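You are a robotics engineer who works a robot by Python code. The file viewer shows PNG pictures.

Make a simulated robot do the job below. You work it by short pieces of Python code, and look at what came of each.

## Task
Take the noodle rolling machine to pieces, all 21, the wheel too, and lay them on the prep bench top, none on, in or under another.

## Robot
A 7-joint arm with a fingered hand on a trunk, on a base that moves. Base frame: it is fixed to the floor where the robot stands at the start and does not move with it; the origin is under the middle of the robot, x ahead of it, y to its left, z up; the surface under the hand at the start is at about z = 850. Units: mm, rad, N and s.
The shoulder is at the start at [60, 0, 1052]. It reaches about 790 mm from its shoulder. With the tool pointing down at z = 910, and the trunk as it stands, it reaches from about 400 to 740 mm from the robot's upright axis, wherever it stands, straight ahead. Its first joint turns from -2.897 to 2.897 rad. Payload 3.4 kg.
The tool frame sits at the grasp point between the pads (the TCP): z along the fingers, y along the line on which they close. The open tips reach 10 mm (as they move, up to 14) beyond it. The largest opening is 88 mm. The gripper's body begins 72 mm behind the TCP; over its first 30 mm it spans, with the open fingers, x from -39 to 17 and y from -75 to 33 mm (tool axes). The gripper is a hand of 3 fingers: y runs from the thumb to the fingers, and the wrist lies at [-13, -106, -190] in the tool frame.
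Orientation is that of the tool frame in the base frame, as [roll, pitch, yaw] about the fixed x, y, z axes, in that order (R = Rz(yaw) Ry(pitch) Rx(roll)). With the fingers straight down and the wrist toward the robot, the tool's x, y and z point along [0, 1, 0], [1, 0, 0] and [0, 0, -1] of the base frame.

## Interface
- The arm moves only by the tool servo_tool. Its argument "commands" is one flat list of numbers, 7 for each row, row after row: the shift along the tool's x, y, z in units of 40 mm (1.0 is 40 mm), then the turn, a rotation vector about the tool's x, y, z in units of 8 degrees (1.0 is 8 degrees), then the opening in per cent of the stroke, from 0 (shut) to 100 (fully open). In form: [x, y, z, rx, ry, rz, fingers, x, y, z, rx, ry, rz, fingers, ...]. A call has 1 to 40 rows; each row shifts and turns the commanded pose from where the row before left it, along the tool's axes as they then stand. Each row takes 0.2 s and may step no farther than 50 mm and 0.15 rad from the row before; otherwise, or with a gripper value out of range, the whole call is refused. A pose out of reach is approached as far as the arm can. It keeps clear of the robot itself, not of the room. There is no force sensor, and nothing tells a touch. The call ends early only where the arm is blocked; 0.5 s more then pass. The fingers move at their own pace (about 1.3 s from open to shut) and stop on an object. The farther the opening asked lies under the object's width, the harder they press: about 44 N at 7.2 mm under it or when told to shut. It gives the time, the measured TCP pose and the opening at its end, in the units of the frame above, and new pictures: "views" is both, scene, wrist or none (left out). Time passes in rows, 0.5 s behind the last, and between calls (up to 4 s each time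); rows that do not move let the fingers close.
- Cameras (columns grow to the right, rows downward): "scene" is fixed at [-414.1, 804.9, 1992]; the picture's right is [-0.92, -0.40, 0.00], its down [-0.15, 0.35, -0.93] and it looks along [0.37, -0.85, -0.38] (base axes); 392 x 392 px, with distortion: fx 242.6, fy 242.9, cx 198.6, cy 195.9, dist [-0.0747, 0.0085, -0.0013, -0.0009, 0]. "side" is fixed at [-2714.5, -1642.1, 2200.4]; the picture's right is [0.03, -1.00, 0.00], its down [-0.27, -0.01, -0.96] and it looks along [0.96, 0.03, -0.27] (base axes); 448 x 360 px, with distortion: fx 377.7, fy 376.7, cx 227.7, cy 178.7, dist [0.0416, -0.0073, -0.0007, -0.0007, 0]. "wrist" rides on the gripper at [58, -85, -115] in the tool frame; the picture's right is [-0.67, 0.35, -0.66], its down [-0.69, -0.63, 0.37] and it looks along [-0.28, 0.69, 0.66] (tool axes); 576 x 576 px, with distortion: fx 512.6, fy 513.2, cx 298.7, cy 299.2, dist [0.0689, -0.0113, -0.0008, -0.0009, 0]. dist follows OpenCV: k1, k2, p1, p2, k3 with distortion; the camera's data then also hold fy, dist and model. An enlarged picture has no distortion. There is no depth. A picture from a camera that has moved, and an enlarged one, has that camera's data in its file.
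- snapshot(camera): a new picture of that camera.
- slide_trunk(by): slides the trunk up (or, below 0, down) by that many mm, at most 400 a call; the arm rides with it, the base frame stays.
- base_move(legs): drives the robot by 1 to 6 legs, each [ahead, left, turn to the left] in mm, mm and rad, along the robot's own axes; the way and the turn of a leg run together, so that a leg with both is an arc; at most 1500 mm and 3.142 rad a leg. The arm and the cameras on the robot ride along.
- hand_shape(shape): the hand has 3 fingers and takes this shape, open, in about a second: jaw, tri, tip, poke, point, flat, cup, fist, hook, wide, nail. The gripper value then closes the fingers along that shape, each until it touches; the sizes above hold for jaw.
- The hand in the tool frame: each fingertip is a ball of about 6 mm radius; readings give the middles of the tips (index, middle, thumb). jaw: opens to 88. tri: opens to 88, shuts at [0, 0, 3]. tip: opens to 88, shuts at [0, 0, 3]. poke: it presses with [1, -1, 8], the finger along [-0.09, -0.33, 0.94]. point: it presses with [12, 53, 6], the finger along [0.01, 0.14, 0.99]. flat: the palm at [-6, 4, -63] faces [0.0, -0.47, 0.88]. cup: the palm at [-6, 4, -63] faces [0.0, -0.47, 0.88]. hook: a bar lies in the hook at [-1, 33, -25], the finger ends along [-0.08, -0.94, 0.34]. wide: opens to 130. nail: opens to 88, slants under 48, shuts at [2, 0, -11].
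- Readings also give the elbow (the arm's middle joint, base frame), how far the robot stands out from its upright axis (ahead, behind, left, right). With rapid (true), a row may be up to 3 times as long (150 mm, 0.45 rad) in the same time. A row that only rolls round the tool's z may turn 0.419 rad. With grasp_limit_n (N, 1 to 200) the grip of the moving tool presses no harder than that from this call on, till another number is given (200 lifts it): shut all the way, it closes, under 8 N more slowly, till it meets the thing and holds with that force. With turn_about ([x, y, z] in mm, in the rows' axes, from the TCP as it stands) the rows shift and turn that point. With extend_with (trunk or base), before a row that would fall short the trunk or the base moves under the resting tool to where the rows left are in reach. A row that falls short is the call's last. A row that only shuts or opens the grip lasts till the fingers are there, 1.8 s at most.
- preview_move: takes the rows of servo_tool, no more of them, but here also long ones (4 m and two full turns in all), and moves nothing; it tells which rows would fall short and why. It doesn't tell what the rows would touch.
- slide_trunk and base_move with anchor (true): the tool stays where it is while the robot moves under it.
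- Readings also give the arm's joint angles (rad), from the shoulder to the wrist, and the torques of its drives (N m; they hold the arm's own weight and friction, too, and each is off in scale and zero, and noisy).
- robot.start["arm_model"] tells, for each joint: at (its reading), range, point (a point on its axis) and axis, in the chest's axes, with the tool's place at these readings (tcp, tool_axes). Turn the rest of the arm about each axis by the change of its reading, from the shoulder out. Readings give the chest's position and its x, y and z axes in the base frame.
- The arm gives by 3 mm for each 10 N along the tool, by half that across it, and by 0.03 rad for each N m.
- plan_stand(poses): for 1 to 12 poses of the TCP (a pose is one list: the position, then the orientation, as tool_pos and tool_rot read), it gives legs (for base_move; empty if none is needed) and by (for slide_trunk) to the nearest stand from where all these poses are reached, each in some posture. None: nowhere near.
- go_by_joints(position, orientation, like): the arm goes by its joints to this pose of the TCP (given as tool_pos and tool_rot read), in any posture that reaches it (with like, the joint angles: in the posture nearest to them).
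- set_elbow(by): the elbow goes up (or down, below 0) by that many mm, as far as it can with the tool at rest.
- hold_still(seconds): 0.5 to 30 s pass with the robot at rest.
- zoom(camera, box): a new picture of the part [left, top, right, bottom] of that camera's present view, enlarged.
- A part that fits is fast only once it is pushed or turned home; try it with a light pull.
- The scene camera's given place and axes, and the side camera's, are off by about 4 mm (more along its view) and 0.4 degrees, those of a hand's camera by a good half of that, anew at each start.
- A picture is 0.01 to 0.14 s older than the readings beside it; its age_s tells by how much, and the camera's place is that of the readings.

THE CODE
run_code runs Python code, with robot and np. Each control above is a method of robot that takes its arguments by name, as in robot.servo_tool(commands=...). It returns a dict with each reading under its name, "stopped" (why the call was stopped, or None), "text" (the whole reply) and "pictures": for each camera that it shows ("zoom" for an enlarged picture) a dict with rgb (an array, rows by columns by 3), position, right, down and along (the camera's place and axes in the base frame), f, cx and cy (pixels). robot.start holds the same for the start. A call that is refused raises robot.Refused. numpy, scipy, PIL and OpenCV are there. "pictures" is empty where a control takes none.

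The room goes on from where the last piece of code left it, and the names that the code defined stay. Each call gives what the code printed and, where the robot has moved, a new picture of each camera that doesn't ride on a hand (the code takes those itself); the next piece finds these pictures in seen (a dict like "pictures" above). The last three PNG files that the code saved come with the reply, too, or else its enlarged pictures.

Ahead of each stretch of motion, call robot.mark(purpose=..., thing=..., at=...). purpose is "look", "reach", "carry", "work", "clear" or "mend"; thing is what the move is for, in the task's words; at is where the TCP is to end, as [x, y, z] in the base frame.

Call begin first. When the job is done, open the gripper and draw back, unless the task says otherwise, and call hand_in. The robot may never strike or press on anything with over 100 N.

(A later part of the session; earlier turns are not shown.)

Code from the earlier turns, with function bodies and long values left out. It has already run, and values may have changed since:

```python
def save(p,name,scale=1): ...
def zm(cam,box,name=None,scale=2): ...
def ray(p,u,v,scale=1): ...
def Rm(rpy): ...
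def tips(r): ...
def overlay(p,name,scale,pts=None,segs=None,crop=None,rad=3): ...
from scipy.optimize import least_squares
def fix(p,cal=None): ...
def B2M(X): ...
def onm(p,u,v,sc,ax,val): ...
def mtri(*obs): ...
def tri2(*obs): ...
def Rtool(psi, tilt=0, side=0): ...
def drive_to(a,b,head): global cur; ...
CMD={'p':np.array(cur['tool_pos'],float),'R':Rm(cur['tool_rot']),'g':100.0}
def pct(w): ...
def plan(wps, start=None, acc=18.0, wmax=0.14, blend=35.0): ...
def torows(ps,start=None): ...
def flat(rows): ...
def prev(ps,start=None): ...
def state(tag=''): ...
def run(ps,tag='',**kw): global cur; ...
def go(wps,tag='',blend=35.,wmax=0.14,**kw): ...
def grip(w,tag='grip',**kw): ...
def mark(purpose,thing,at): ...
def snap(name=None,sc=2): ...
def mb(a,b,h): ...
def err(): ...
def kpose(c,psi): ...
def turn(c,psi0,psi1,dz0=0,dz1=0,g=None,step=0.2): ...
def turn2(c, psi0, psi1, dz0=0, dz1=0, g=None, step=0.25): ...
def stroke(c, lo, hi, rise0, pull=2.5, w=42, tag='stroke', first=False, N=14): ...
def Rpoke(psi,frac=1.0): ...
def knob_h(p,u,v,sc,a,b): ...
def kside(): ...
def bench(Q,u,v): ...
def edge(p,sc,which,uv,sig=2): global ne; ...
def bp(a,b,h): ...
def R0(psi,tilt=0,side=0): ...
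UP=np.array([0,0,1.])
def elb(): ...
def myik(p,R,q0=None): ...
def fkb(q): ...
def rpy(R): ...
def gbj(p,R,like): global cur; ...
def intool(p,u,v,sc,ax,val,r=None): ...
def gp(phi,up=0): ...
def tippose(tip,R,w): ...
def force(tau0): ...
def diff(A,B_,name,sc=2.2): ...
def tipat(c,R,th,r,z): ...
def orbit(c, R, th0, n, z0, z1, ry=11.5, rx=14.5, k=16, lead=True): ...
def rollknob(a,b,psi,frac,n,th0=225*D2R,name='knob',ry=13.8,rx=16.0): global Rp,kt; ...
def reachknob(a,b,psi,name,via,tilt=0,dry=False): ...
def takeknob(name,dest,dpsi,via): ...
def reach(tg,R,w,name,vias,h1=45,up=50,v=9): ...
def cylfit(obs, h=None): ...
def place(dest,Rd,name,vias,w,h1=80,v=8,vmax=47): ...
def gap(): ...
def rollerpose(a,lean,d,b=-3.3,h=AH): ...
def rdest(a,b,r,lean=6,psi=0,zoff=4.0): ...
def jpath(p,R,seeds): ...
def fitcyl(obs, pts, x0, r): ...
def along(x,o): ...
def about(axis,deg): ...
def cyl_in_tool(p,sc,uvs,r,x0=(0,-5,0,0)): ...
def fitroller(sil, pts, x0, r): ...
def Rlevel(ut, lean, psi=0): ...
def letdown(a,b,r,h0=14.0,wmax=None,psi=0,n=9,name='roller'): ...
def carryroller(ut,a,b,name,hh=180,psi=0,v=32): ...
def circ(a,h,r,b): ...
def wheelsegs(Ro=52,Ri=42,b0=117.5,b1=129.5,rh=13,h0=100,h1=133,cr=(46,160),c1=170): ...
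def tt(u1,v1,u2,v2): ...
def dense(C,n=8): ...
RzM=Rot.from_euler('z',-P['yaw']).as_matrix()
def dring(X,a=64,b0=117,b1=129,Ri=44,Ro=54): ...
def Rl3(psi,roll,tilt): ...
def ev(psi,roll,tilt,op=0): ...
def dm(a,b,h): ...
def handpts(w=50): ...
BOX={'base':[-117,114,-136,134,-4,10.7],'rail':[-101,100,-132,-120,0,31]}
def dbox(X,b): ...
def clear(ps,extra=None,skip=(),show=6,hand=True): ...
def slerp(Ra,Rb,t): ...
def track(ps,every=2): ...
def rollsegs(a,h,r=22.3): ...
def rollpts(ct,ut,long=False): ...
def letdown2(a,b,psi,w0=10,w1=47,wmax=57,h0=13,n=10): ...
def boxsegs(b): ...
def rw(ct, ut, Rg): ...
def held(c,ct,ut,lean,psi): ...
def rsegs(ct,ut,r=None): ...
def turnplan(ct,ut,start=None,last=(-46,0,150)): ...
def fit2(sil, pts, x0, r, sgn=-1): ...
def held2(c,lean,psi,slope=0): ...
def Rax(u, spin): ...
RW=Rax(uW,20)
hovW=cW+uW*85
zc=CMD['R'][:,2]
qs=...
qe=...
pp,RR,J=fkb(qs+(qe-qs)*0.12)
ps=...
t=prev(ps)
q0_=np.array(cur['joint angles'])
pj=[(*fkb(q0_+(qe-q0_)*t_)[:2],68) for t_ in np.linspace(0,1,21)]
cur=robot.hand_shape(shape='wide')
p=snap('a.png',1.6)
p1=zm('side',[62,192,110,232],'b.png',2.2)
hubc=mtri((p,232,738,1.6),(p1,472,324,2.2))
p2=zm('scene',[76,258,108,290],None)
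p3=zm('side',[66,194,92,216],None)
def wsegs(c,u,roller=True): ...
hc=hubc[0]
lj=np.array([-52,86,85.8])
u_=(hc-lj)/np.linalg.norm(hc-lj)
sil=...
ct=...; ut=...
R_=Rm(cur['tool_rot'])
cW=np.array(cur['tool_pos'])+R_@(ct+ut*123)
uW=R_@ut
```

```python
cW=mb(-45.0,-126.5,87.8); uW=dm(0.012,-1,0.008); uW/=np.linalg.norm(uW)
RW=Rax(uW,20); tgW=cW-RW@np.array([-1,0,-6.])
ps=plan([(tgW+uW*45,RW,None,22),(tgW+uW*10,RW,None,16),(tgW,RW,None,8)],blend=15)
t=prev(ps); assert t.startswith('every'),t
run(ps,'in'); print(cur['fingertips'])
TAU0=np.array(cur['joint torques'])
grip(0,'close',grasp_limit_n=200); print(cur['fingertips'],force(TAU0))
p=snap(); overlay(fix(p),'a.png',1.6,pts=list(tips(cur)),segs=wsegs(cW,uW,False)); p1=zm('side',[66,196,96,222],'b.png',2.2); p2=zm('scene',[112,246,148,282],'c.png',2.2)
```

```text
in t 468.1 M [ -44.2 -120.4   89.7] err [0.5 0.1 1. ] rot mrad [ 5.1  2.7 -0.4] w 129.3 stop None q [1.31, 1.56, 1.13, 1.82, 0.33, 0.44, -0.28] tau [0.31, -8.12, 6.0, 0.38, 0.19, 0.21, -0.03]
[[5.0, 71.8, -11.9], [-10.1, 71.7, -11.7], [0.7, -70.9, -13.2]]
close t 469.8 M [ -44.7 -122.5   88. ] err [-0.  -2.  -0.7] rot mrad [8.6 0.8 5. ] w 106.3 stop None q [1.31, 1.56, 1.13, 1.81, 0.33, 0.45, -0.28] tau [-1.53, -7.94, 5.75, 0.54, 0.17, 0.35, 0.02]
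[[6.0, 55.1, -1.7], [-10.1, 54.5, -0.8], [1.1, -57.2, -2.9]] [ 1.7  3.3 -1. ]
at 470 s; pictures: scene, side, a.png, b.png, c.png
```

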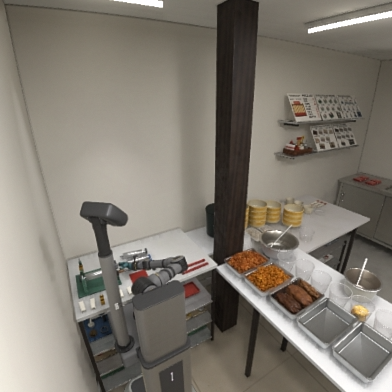

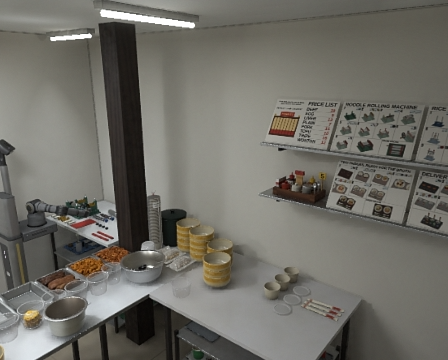

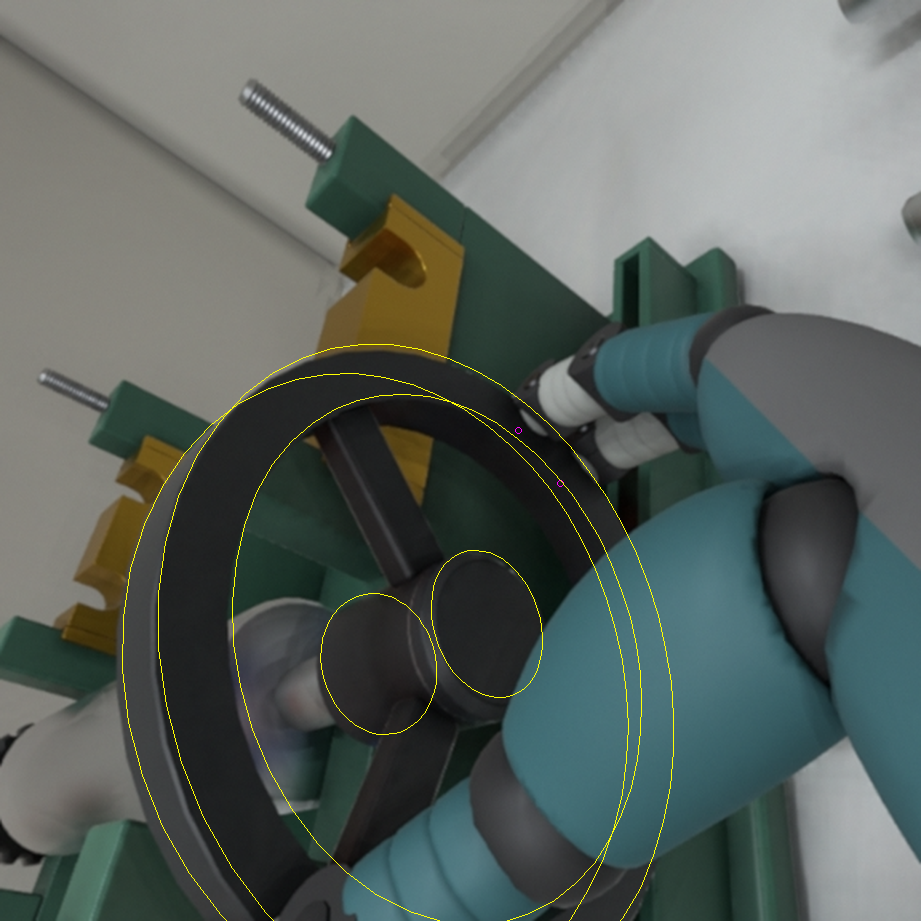

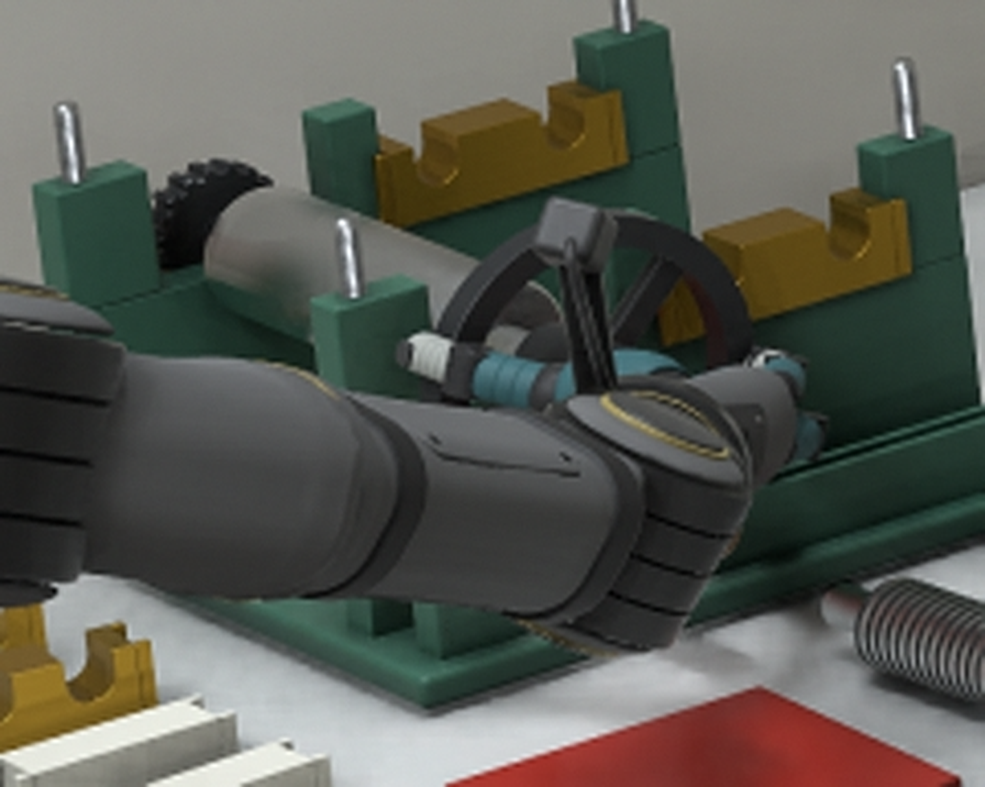

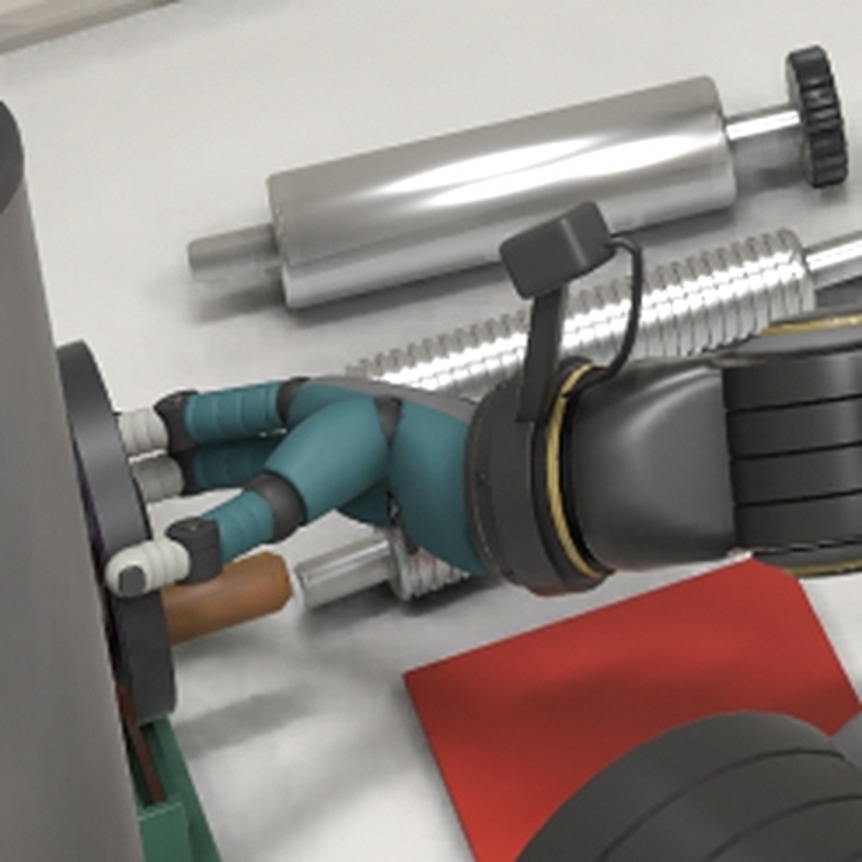

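```python
mark('work','wheel',tgW+uW*55)
pA=p
go([(tgW+uW*20+dm(0,0,-0.7),None,None,2.5)],'pull'); print(cur['fingertips'],force(TAU0))
p=snap('a.png',1.6); p1=zm('side',[66,196,96,222],'b.png',2.2); p2=zm('scene',[112,246,148,282],'c.png',2.2)
```

```text
pull t 472.1 M [ -44.9 -140.9   86.7] err [-0.4 -0.5 -1.5] rot mrad [ 0.7  2.6 -2.6] w 99.1 stop None q [1.34, 1.54, 1.12, 1.79, 0.32, 0.49, -0.27] tau [-0.19, -8.42, 6.19, -0.24, 0.35, 0.48, 0.02]
[[6.0, 55.1, -1.7], [-10.0, 55.6, 1.0], [0.5, -57.2, -2.6]] [0.4 0.1 0.8]
at 472 s; pictures: scene, side, a.png, b.png, c.png
```

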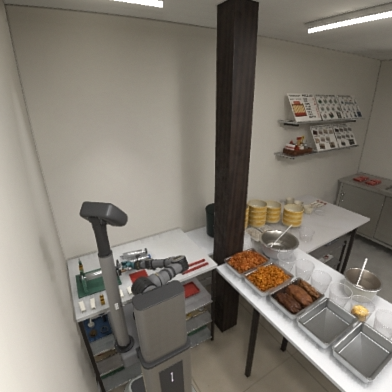

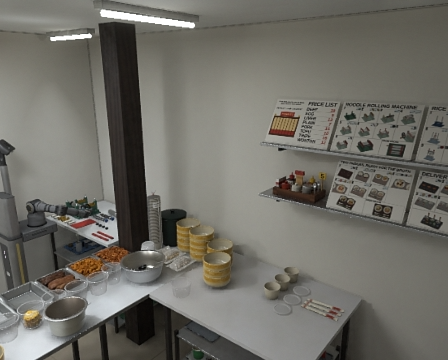

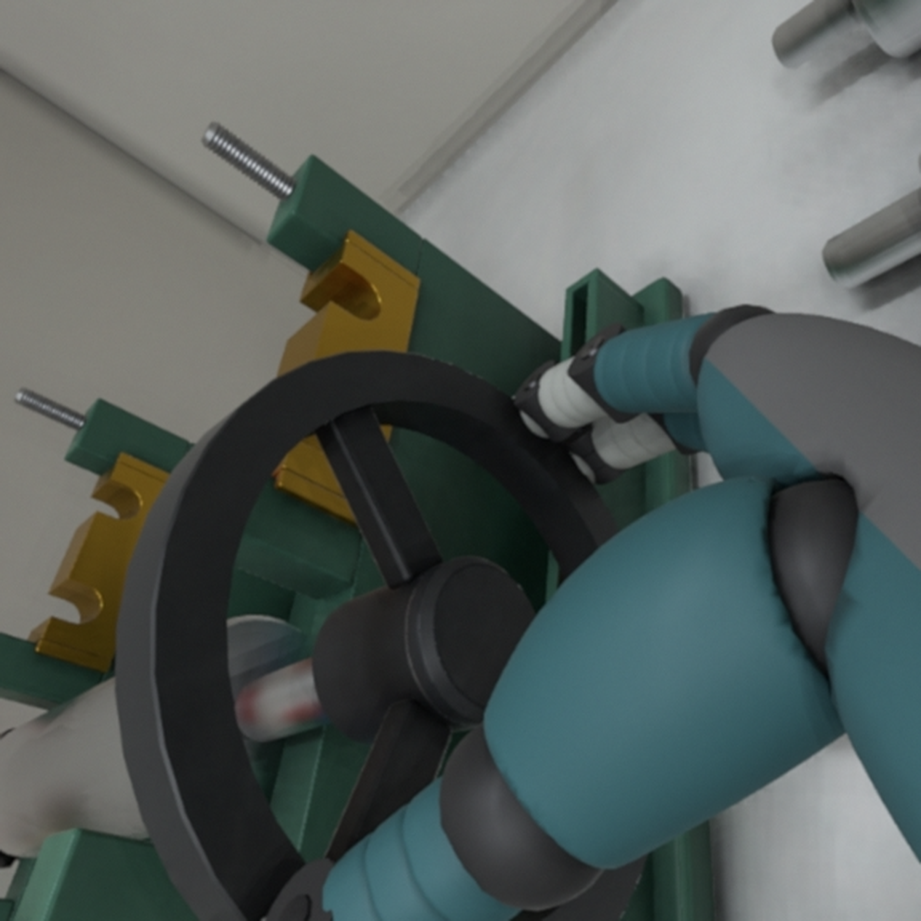

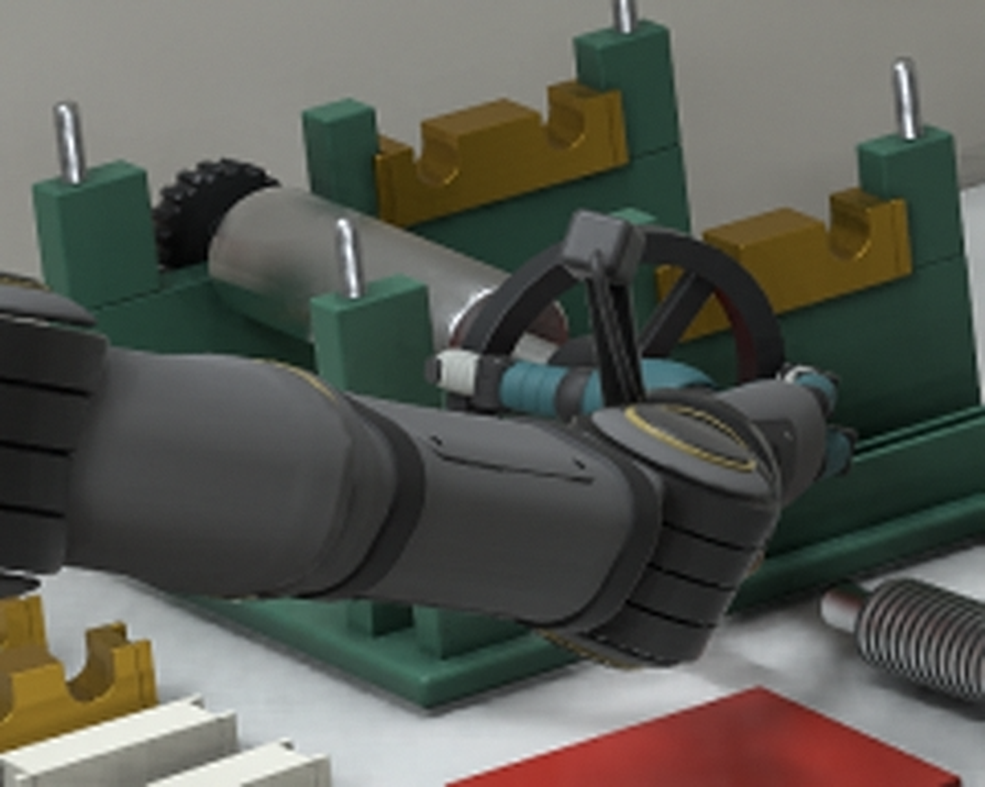

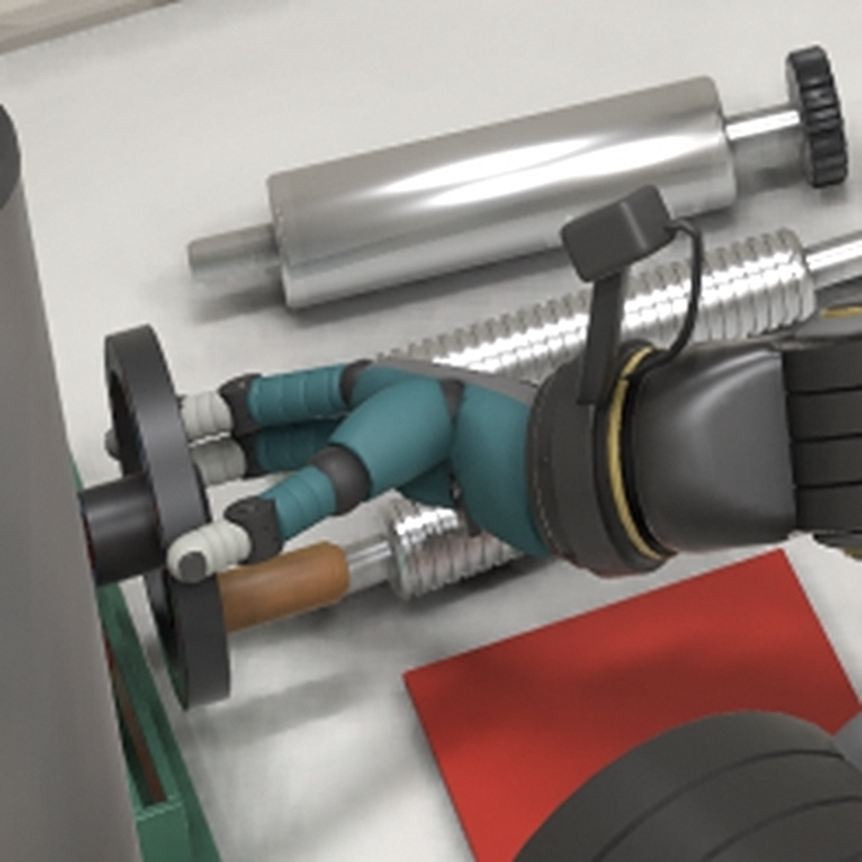

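```python
go([(tgW+uW*36+dm(0,0,-1),None,None,4),(tgW+uW*56+dm(0,0,-1),None,None,8)],'off',blend=3); print(cur['fingertips'],force(TAU0))
p=snap('a.png',1.6); p1=zm('side',[66,196,96,222],'b.png',2.2); p2=zm('scene',[112,246,148,282],'c.png',2.2)
```

```text
off t 474.2 M [ -44.7 -176.1   87.5] err [-0.7  0.4 -0.7] rot mrad [ 2.7  2.6 -2. ] w 98.0 stop None q [1.36, 1.51, 1.1, 1.72, 0.32, 0.61, -0.26] tau [-0.15, -9.51, 6.23, -0.61, 0.46, 0.39, 0.03]
[[7.1, 54.6, -2.3], [-8.9, 55.5, 1.7], [0.1, -57.1, -2.6]] [ 0.7 -0.7  1.3]
at 474 s; pictures: scene, side, a.png, b.png, c.png
```

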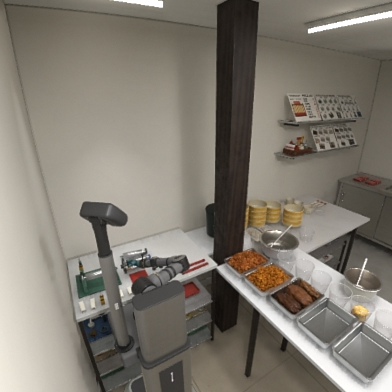

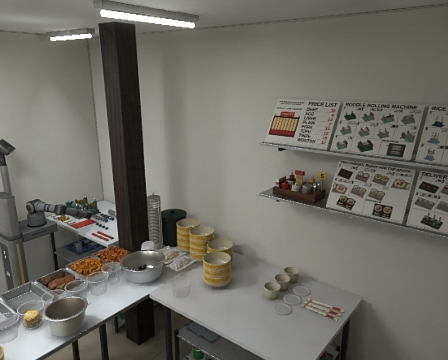

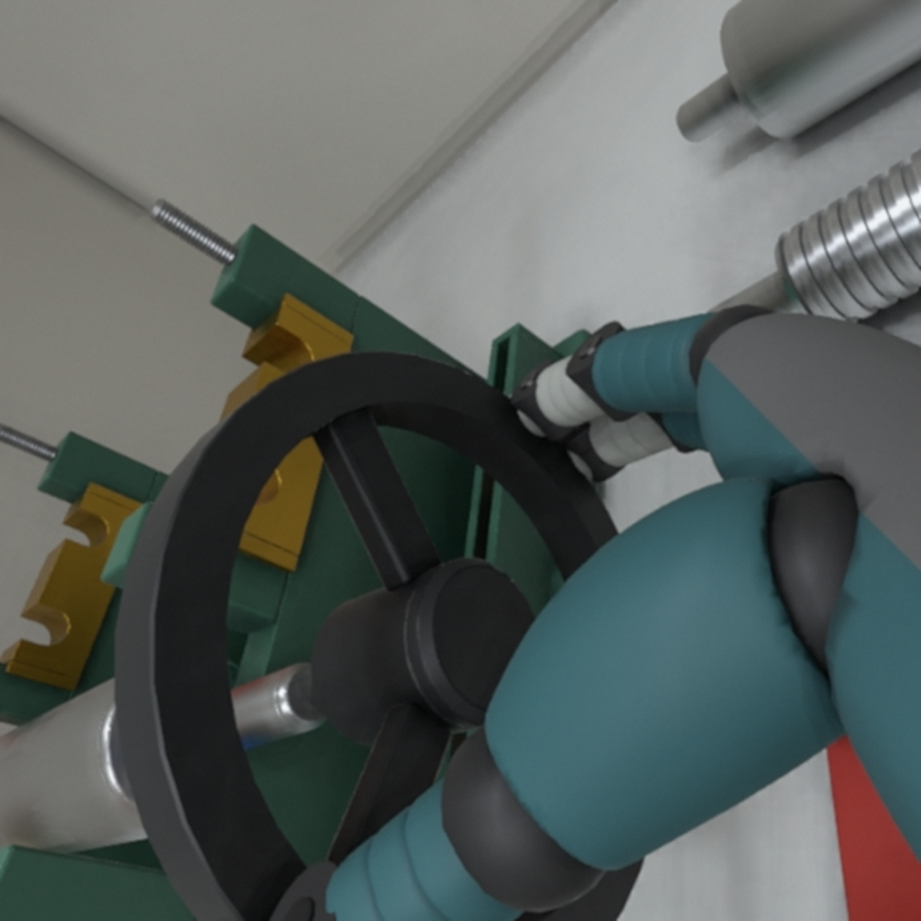

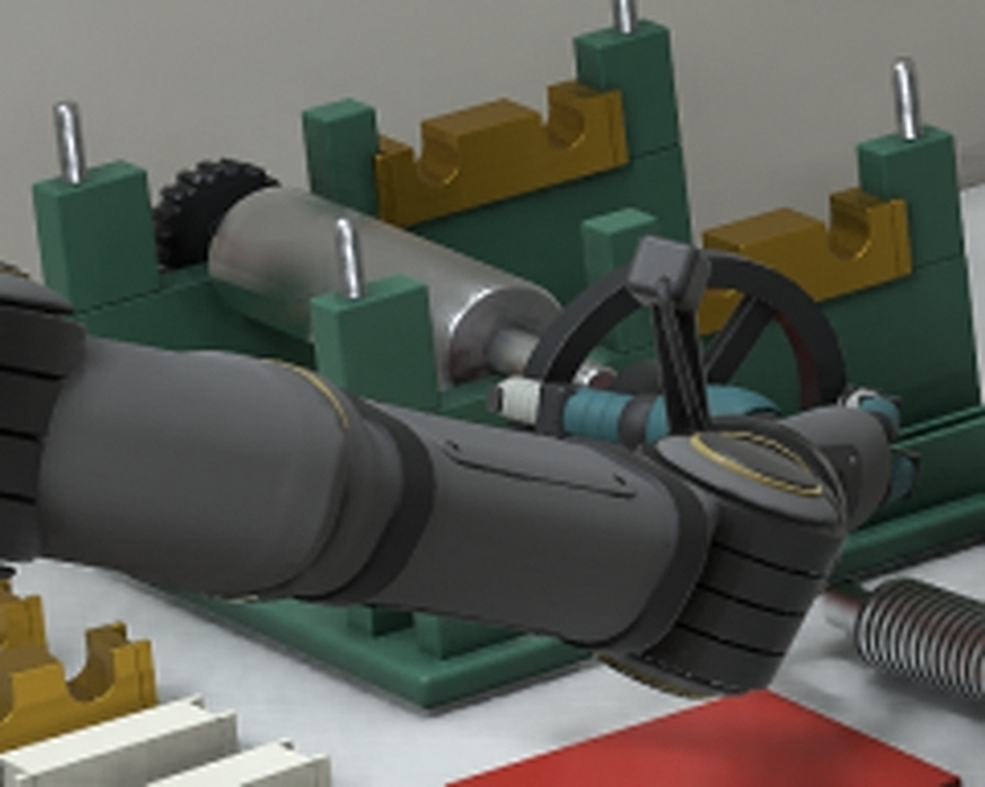

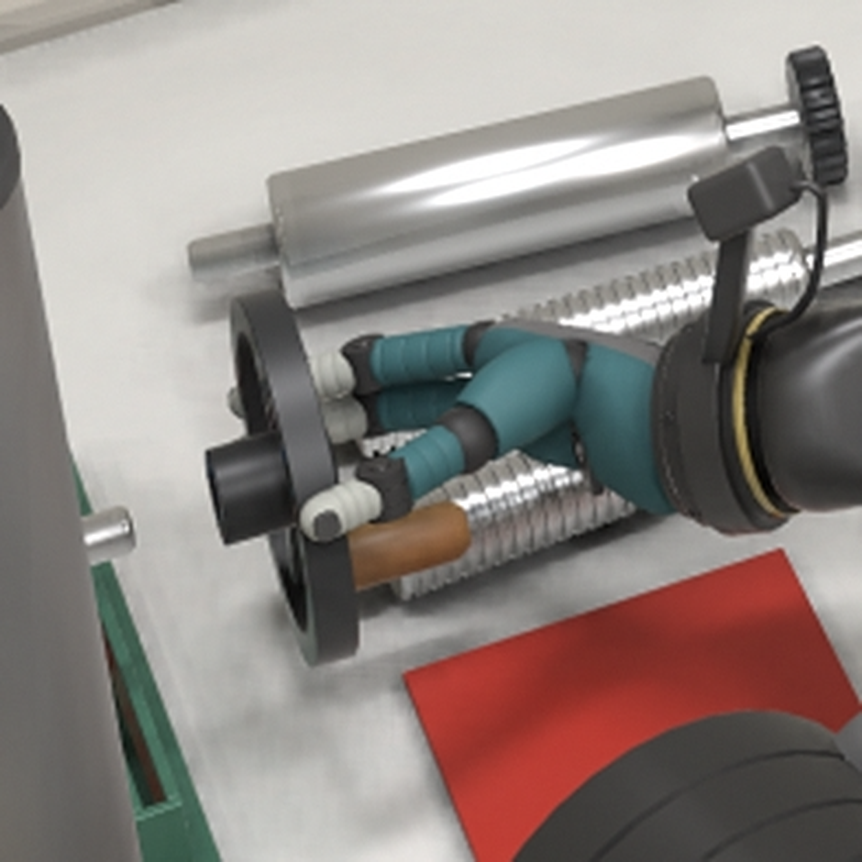

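```python
def wheel_in_hand(ctw,utw,r=None):
    r=r or cur; R_=Rm(r['tool_rot']); return np.array(r['tool_pos'])+R_@ctw,R_@utw
obs=[((p2,219,497,2.2),-21.5),((p,480,643,1.6),10)]
rimo=[(p,u,v,1.6) for u,v in [(380,351),(300,368),(225,425),(178,510),(157,620),(160,730),(185,830),(470,375),(560,450),(615,530)]]
rimi=[(p,u,v,1.6) for u,v in [(390,404),(310,435),(250,515),(228,620),(240,740),(275,830)]]
def f(x):
    u=np.array([x[3],x[4],-1]); u/=np.linalg.norm(u); c,uu=wheel_in_hand(x[:3],u); res=[]
    for (pp_,a_,b_,sc),s in obs:
        o,d=ray(fix(pp_),a_,b_,sc); res+=list(np.cross(c+uu*s-o,d))
    for L,rad in ((rimo,x[5]),(rimi,x[6])):
        for pp_,a_,b_,sc in L:
            o,d=ray(fix(pp_),a_,b_,sc); X=o+d*((c+uu*6-o)@uu)/(d@uu); res.append(np.linalg.norm(X-c-uu*6)-rad)
    return res+[0.5*(x[5]-53.5)]
s=least_squares(f,[-1,0,-6,0,0,54,44],loss='soft_l1'); print(np.round(s.x,3).tolist(),np.array(s.fun))
ctw=s.x[:3]; utw=np.array([s.x[3],s.x[4],-1]); utw/=np.linalg.norm(utw)
overlay(fix(p2),'c.png',2.2,segs=wsegs(*wheel_in_hand(ctw,utw),False))
p4=zm('side',[66,206,122,244],None)
g=[[bp(a_,b_,0) for b_ in (-300,-800)] for a_ in range(-250,201,50)]+[[bp(a_,b_,0) for a_ in (-250,200)] for b_ in range(-300,-801,-100)]
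overlay(fix(p4),'b.png',2.4,segs=g+[[bp(-180+54*np.sin(t),-390+54*np.cos(t),0) for t in np.linspace(0,6.3,40)]])
```

```text
[-0.837, -1.477, -3.503, -0.042, -0.021, 54.277, 44.487] [ 0.3  0.4 -0.1  0.6 -0.6  0.5  0.3  0.1  0.2 -0.1 -0.5 -0.2  0.1  0.2 -0.5  0.4 -0.   0.1  0.1 -0.2 -0.1  0.2  0.4]
at 474 s; pictures: c.png, b.png
```

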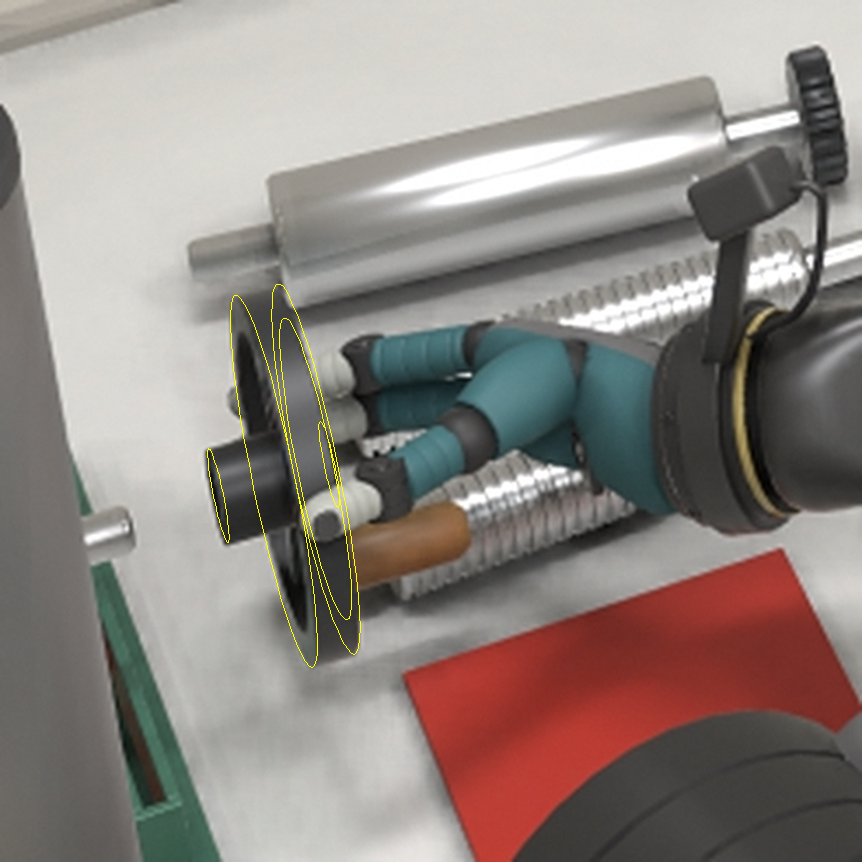

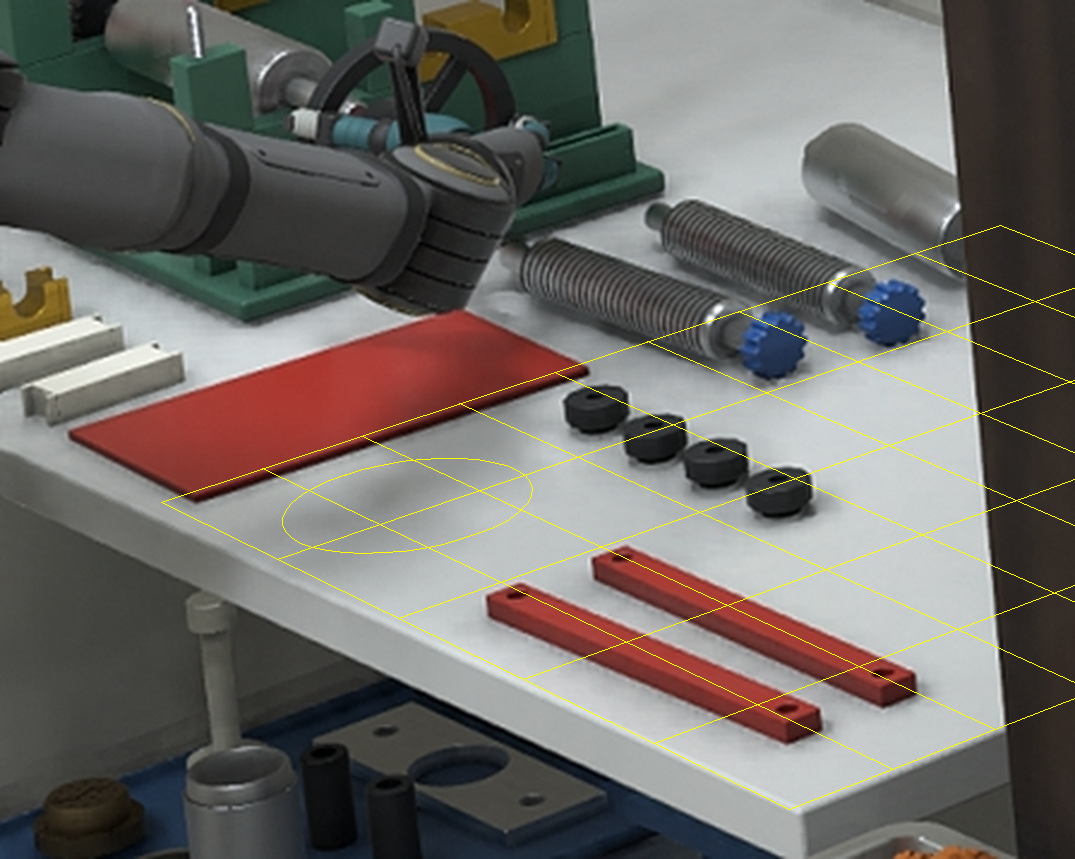

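```python
def Rflat(psi):
    z=-utw; y=np.array([0,1.,0]); y=y-z*(y@z); y/=np.linalg.norm(y)
    return R0(psi)@np.array([np.cross(y,z),y,z])
hubt=ctw-utw*21.5
WP=np.array([[*(ctw+np.array([48*np.cos(t),48*np.sin(t),0])),8] for t in np.linspace(0,2*np.pi,20,endpoint=False)]+[[*(hubt-np.array([0,0,10])),13]])
for k in ('wheel','crank'): BOX.pop(k,None)
BOX['rear']=[-75,-22,-134,110,62,111]; BOX['guard']=[-240,-35,-312,-195,-4,1]
for psi in (-20,15):
    Rd=Rflat(psi); dest=bp(-180,-386,-0.8)-Rd@hubt
    ps=plan([(mb(-62,-235,112),slerp(RW,Rd,0.22),None,35),(mb(-135,-335,105),slerp(RW,Rd,0.75),None,42),(dest+UP*45,Rd,None,35),(dest+UP*12,Rd,None,18),(dest,Rd,None,6)],blend=40)
    t=prev(ps); print(psi,len(ps),t.split('\n')[0]); track(ps,3); clear([(a_,b_,115) for a_,b_,c_ in ps],WP,show=4)
```

```text
-20 17 every row is in reach
0 [ -46. -182.   91.] wrist [-148. -372.  123.] 475 [1.38, 1.47, 1.1, 1.74, 0.31, 0.6, -0.25] 0
3 [ -69. -242.  110.] wrist [-169. -407.  211.] 453 [1.47, 1.09, 1.09, 1.84, 0.21, 0.59, -0.17] 0
6 [-103. -292.  108.] wrist [-203. -402.  267.] 420 [1.55, 0.76, 1.08, 2.0, 0.1, 0.48, -0.18] 0
9 [-140. -340.   97.] wrist [-238. -378.  288.] 378 [1.6, 0.45, 1.05, 2.18, -0.02, 0.28, -0.2] 0
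12 [-177. -385.   53.] wrist [-275. -355.  245.] 333 [1.12, 0.29, 0.48, 2.37, -0.14, -0.1, -0.18] 0
15 [-178. -386.   18.] wrist [-276. -356.  211.] 336 [1.0, 0.42, 0.35, 2.35, -0.1, -0.21, -0.24] 0
16 [-178. -386.   13.] wrist [-276. -356.  206.] 337 [0.99, 0.44, 0.34, 2.35, -0.1, -0.23, -0.25] 0
   bench (-3.8, 16, [0.0, -1.0, 8.0])
   cutters (12.5, 0, [-29.0, 37.0, -4.0])
   knobs (18.0, 16, [5.0, 63.0, -9.0])
   guard (21.6, 16, [45.0, -16.0, -4.0])
15 18 every row is in reach
0 [ -46. -182.   90.] wrist [-146. -373.  121.] 477 [1.37, 1.48, 1.1, 1.72, 0.31, 0.62, -0.25] 0
3 [ -66. -238.  110.] wrist [-152. -420.  195.] 476 [1.43, 1.22, 1.1, 1.72, 0.17, 0.72, -0.28] 0
6 [ -98. -284.  109.] wrist [-177. -433.  247.] 458 [1.53, 1.01, 1.12, 1.81, 0.01, 0.71, -0.41] 0
9 [-131. -329.  102.] wrist [-213. -428.  278.] 425 [1.67, 0.83, 1.17, 1.96, -0.14, 0.6, -0.58] 0
12 [-172. -377.   65.] wrist [-266. -418.  258.] 375 [1.83, 0.73, 1.16, 2.17, -0.33, 0.33, -0.8] 0
15 [-179. -385.   24.] wrist [-276. -416.  216.] 368 [1.75, 0.79, 1.01, 2.2, -0.42, 0.18, -0.84] 0
17 [-179. -385.   13.] wrist [-276. -416.  206.] 370 [1.72, 0.81, 0.97, 2.19, -0.43, 0.16, -0.84] 0
   bench (-3.8, 17, [0.0, -1.0, 8.0])
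   cutters (12.3, 0, [-29.0, 37.0, -4.0])
   knobs (14.4, 17, [-9.0, 65.0, -8.0])
   guard (21.4, 17, [45.0, 13.0, -4.0])
at 474 s; pictures: scene, side
```

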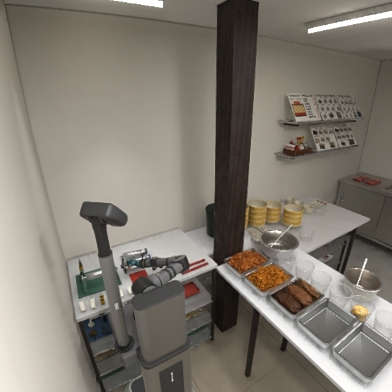

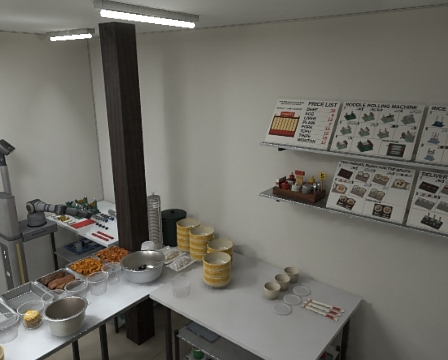

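```python
Rd=Rflat(20); dest=bp(-180,-386,-0.8)-Rd@hubt
ps=plan([(mb(-62,-235,112),slerp(RW,Rd,0.22),None,35),(mb(-135,-335,105),slerp(RW,Rd,0.75),None,42),(dest+UP*45,Rd,None,35),(dest+UP*12,Rd,None,18),(dest,Rd,None,6)],blend=40)
t=prev(ps); assert t.startswith('every'),t
mark('carry','wheel',dest); run(ps,'place'); print(cur['fingertips'])
p=snap(); p1=zm('side',[70,208,100,236],None)
cw_,uw_=wheel_in_hand(ctw,utw); print(B2M(cw_-uw_*21.5),RzM@uw_*100)
overlay(fix(p),'a.png',1.5,segs=wsegs(cw_,uw_,False)); save(p1,'b.png',2.2)
```

```text
place t 478.5 M [-178.2 -383.4   15.2] err [0.8 1.5 2.1] rot mrad [-1.9 -1.3  3.6] w 95.7 stop None q [1.74, 0.86, 1.01, 2.15, -0.46, 0.24, -0.91] tau [0.08, -7.26, 1.56, -1.61, -0.19, 0.03, 0.03]
[[5.8, 52.6, -0.4], [-9.1, 52.8, 2.1], [1.3, -58.7, -1.3]]
[-179.2 -384.6   -2.8] [ -0.1   0.2 100. ]
at 478 s; pictures: scene, side, a.png, b.png
```

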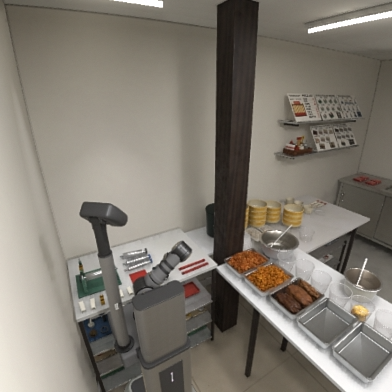

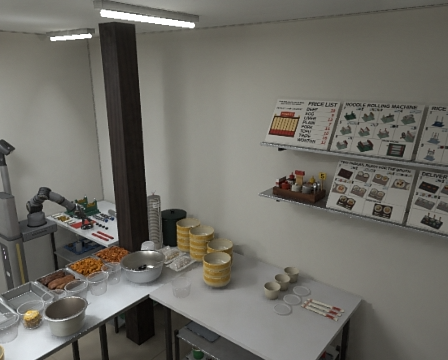

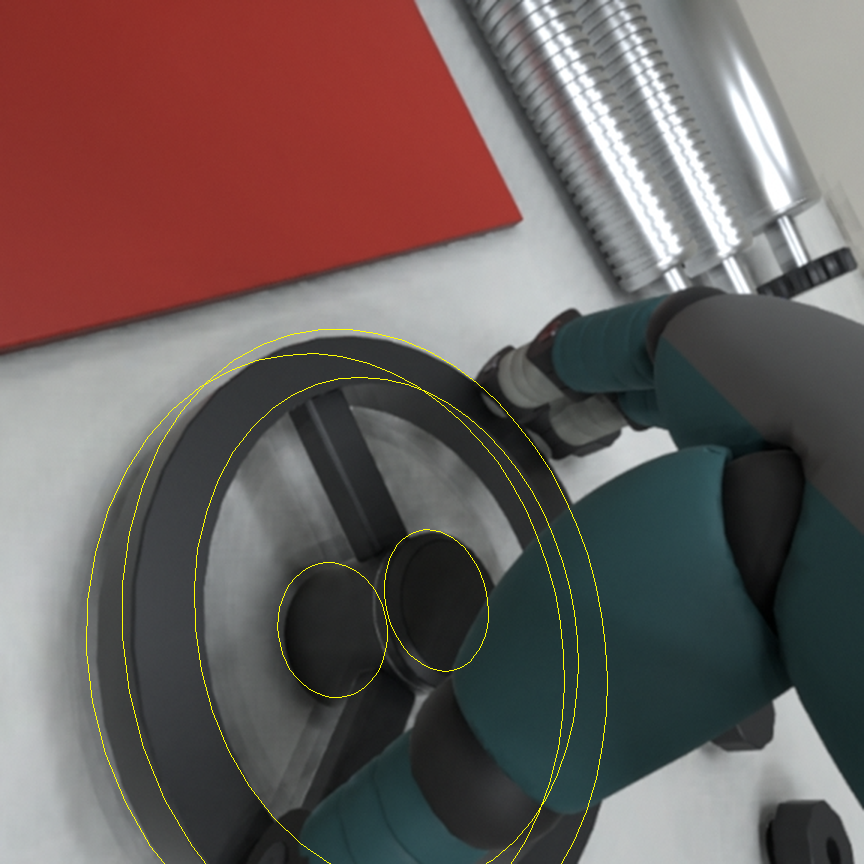

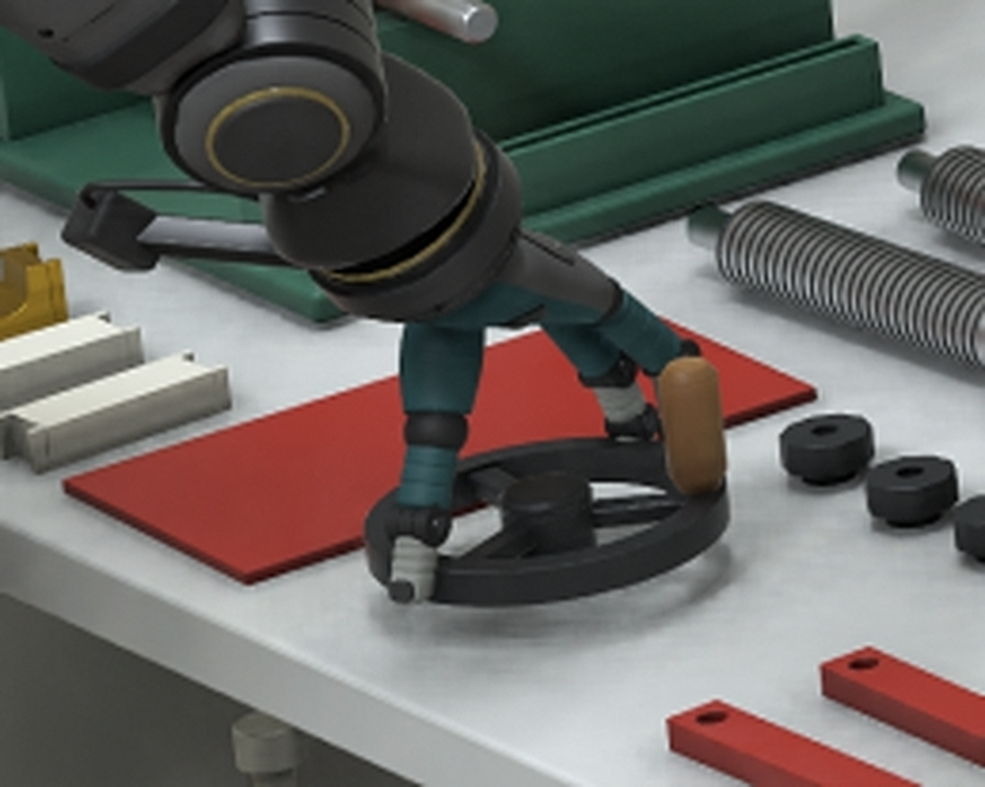

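```python
mark('clear','wheel',dest+UP*90)
run([(CMD['p'],CMD['R'],76),(CMD['p'],CMD['R'],84),(CMD['p'],CMD['R'],97)],'open'); print(cur['fingertips'])
p=snap('a.png',1.3); p1=zm('side',[70,208,100,236],'b.png',2.2)
p2=zm('scene',[76,258,108,290],None); p3=zm('side',[66,194,92,216],'c.png',2.2); p5=zm('scene',[112,256,136,280],None)
```

```text
open t 480.0 M [-179.5 -383.7   13.7] err [-0.6  1.1  0.6] rot mrad [-1.  -0.9 -0.4] w 127.1 stop None q [1.74, 0.87, 1.01, 2.15, -0.46, 0.24, -0.92] tau [-0.12, -7.31, 3.82, -2.47, 0.08, -0.31, 0.06]
[[5.0, 68.6, -11.1], [-10.3, 68.9, -8.6], [-0.3, -70.4, -10.8]]
at 480 s; pictures: scene, side, a.png, b.png, c.png
```

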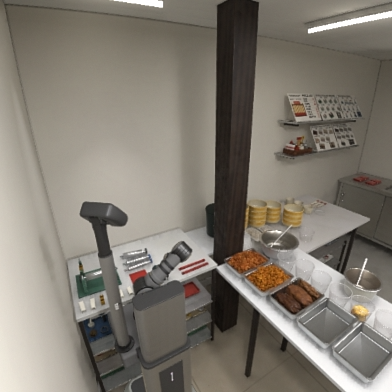

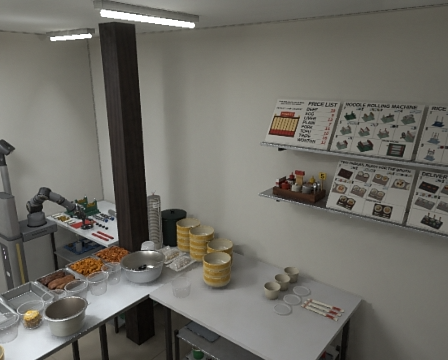

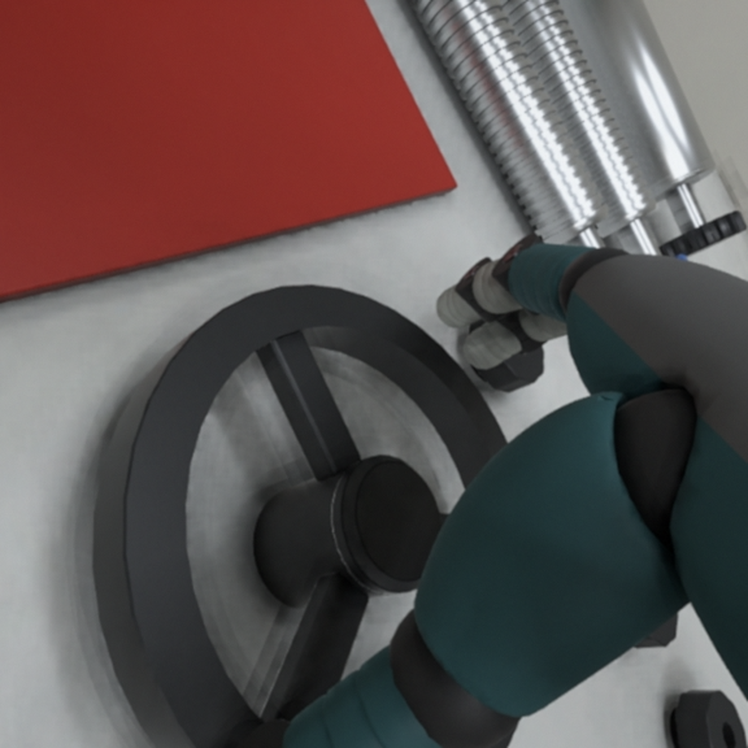

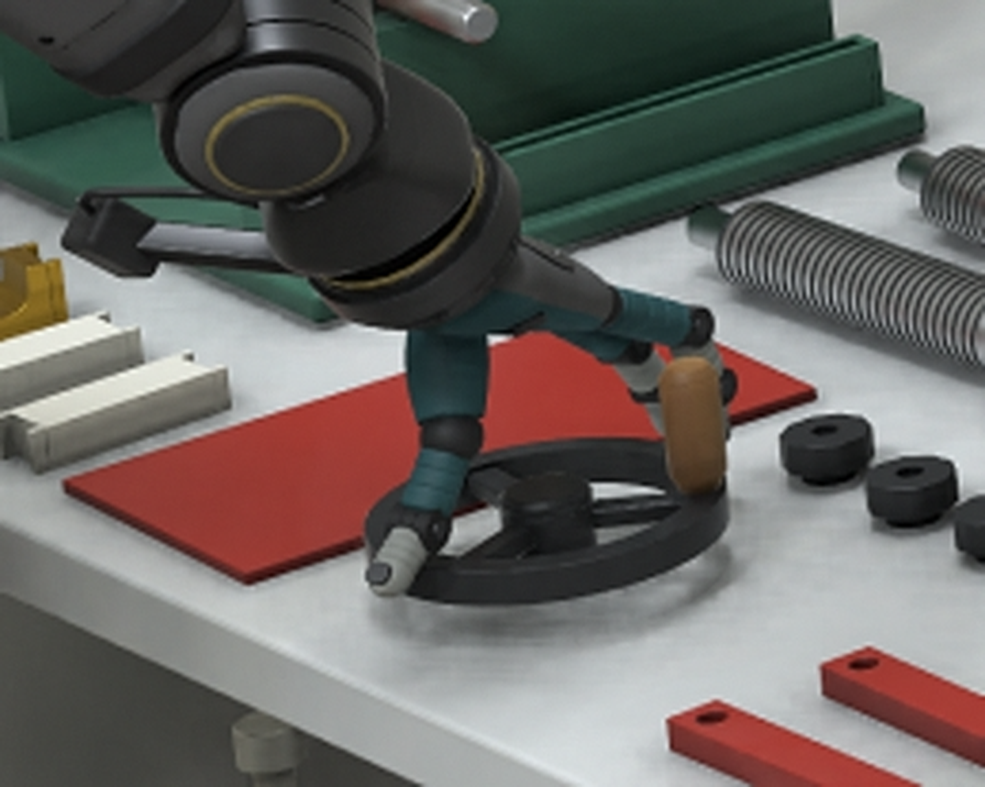

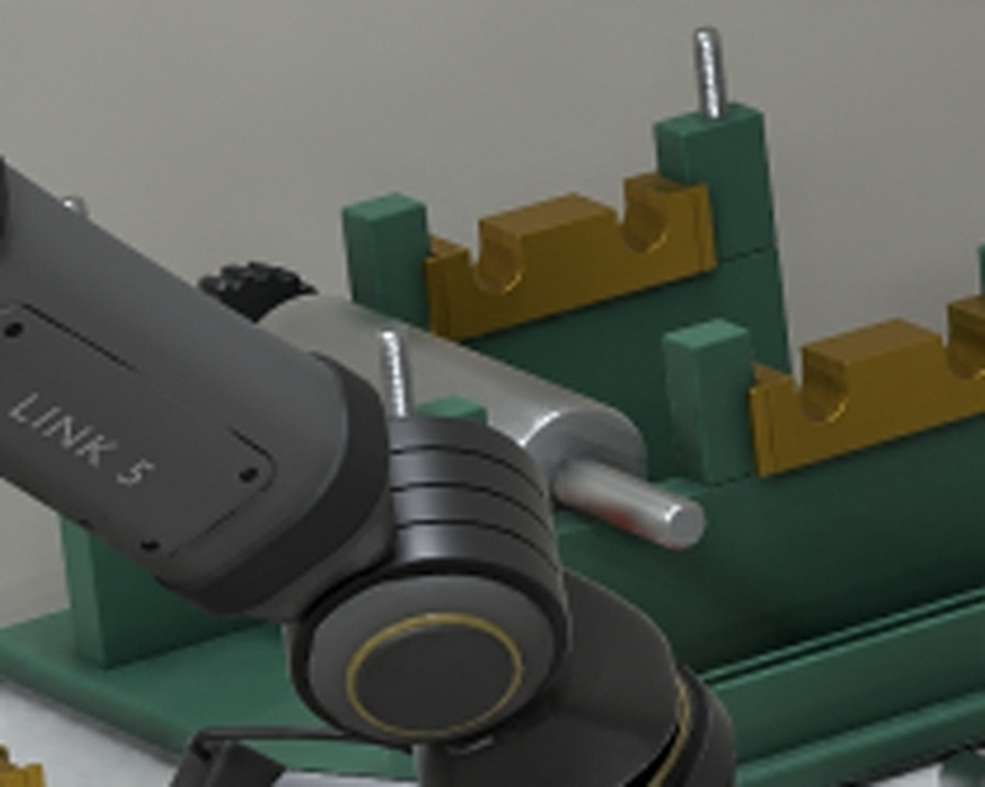

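```python
STROKE=130.
def pct(w): return float(np.clip(w/STROKE*100,0,100))
_clear=clear
def clear(ps,*a,**k): _clear([(a_,b_,g*STROKE/88) for a_,b_,g in ps],*a,**k)
print(onm(p3,686,524,2.2,2,85.8),onm(p2,270,525,2.2,2,85.8))
save(p2,'a.png',1.6)
BOX['wheel']=[-235,-125,-440,-330,-4,24]; BOX['crank']=[-155,-122,-425,-392,20,68]
RG=R0(0.5,0); tgG=mb(-48.3,0,85.8-32)
p0=CMD['p']
ps=plan([(p0+UP*75,None,None,35),(mb(-130,-290,165),R0(14),90,47),(mb(-70,-110,192),R0(5),66,47),(mb(-48.3,0,185),RG,62,47),(tgG+UP*66,RG,62,28),(tgG+UP*14,RG,62,18),(tgG,RG,62,8)],blend=40)
t=prev(ps); print(len(ps),t.split('\n')[0]); track(ps,3); clear(ps[2:],skip=('rear',))
```

```text
[ -44.3 -133.1   85.8] [-45.1  68.5  85.8]
20 every row is in reach
0 [-179. -385.   22.] wrist [-273. -424.  214.] 377 [1.77, 0.85, 1.03, 2.16, -0.45, 0.25, -0.91] 0
3 [-164. -356.  112.] wrist [-260. -395.  303.] 371 [1.93, 0.65, 1.36, 2.2, -0.29, 0.4, -0.8] 0
6 [-115. -244.  172.] wrist [-216. -278.  362.] 377 [1.86, 0.3, 1.64, 2.21, -0.06, 0.36, -0.43] 0
9 [ -72. -113.  190.] wrist [-177. -136.  380.] 414 [0.86, 0.14, 1.04, 2.05, -0.45, 0.4, 0.44] 0
12 [-49.  -2. 169.] wrist [-155.  -16.  359.] 461 [0.24, 0.41, 0.78, 1.82, -1.03, 0.65, 1.19] 0
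15 [-48.  -0. 100.] wrist [-154.  -14.  290.] 452 [0.1, 0.54, 0.63, 1.87, -1.31, 0.55, 1.47] 0
18 [-48.  -0.  60.] wrist [-154.  -14.  250.] 451 [0.03, 0.62, 0.54, 1.88, -1.49, 0.51, 1.66] 0
19 [-48.  -0.  54.] wrist [-154.  -14.  244.] 451 [0.02, 0.64, 0.53, 1.87, -1.52, 0.51, 1.68] 0
   crank (25.6, 0, [-9.0, 69.0, 3.0])
   base (34.1, 17, [5.0, 37.0, 3.0])
   studFR (34.4, 8, [0.0, -38.0, 2.0])
   studFL (35.4, 17, [61.0, -93.0, -123.0])
   wheel (48.2, 0, [5.0, 69.0, 3.0])
   bench (48.8, 17, [5.0, 37.0, 3.0])
at 480 s; pictures: scene, side, a.png
```

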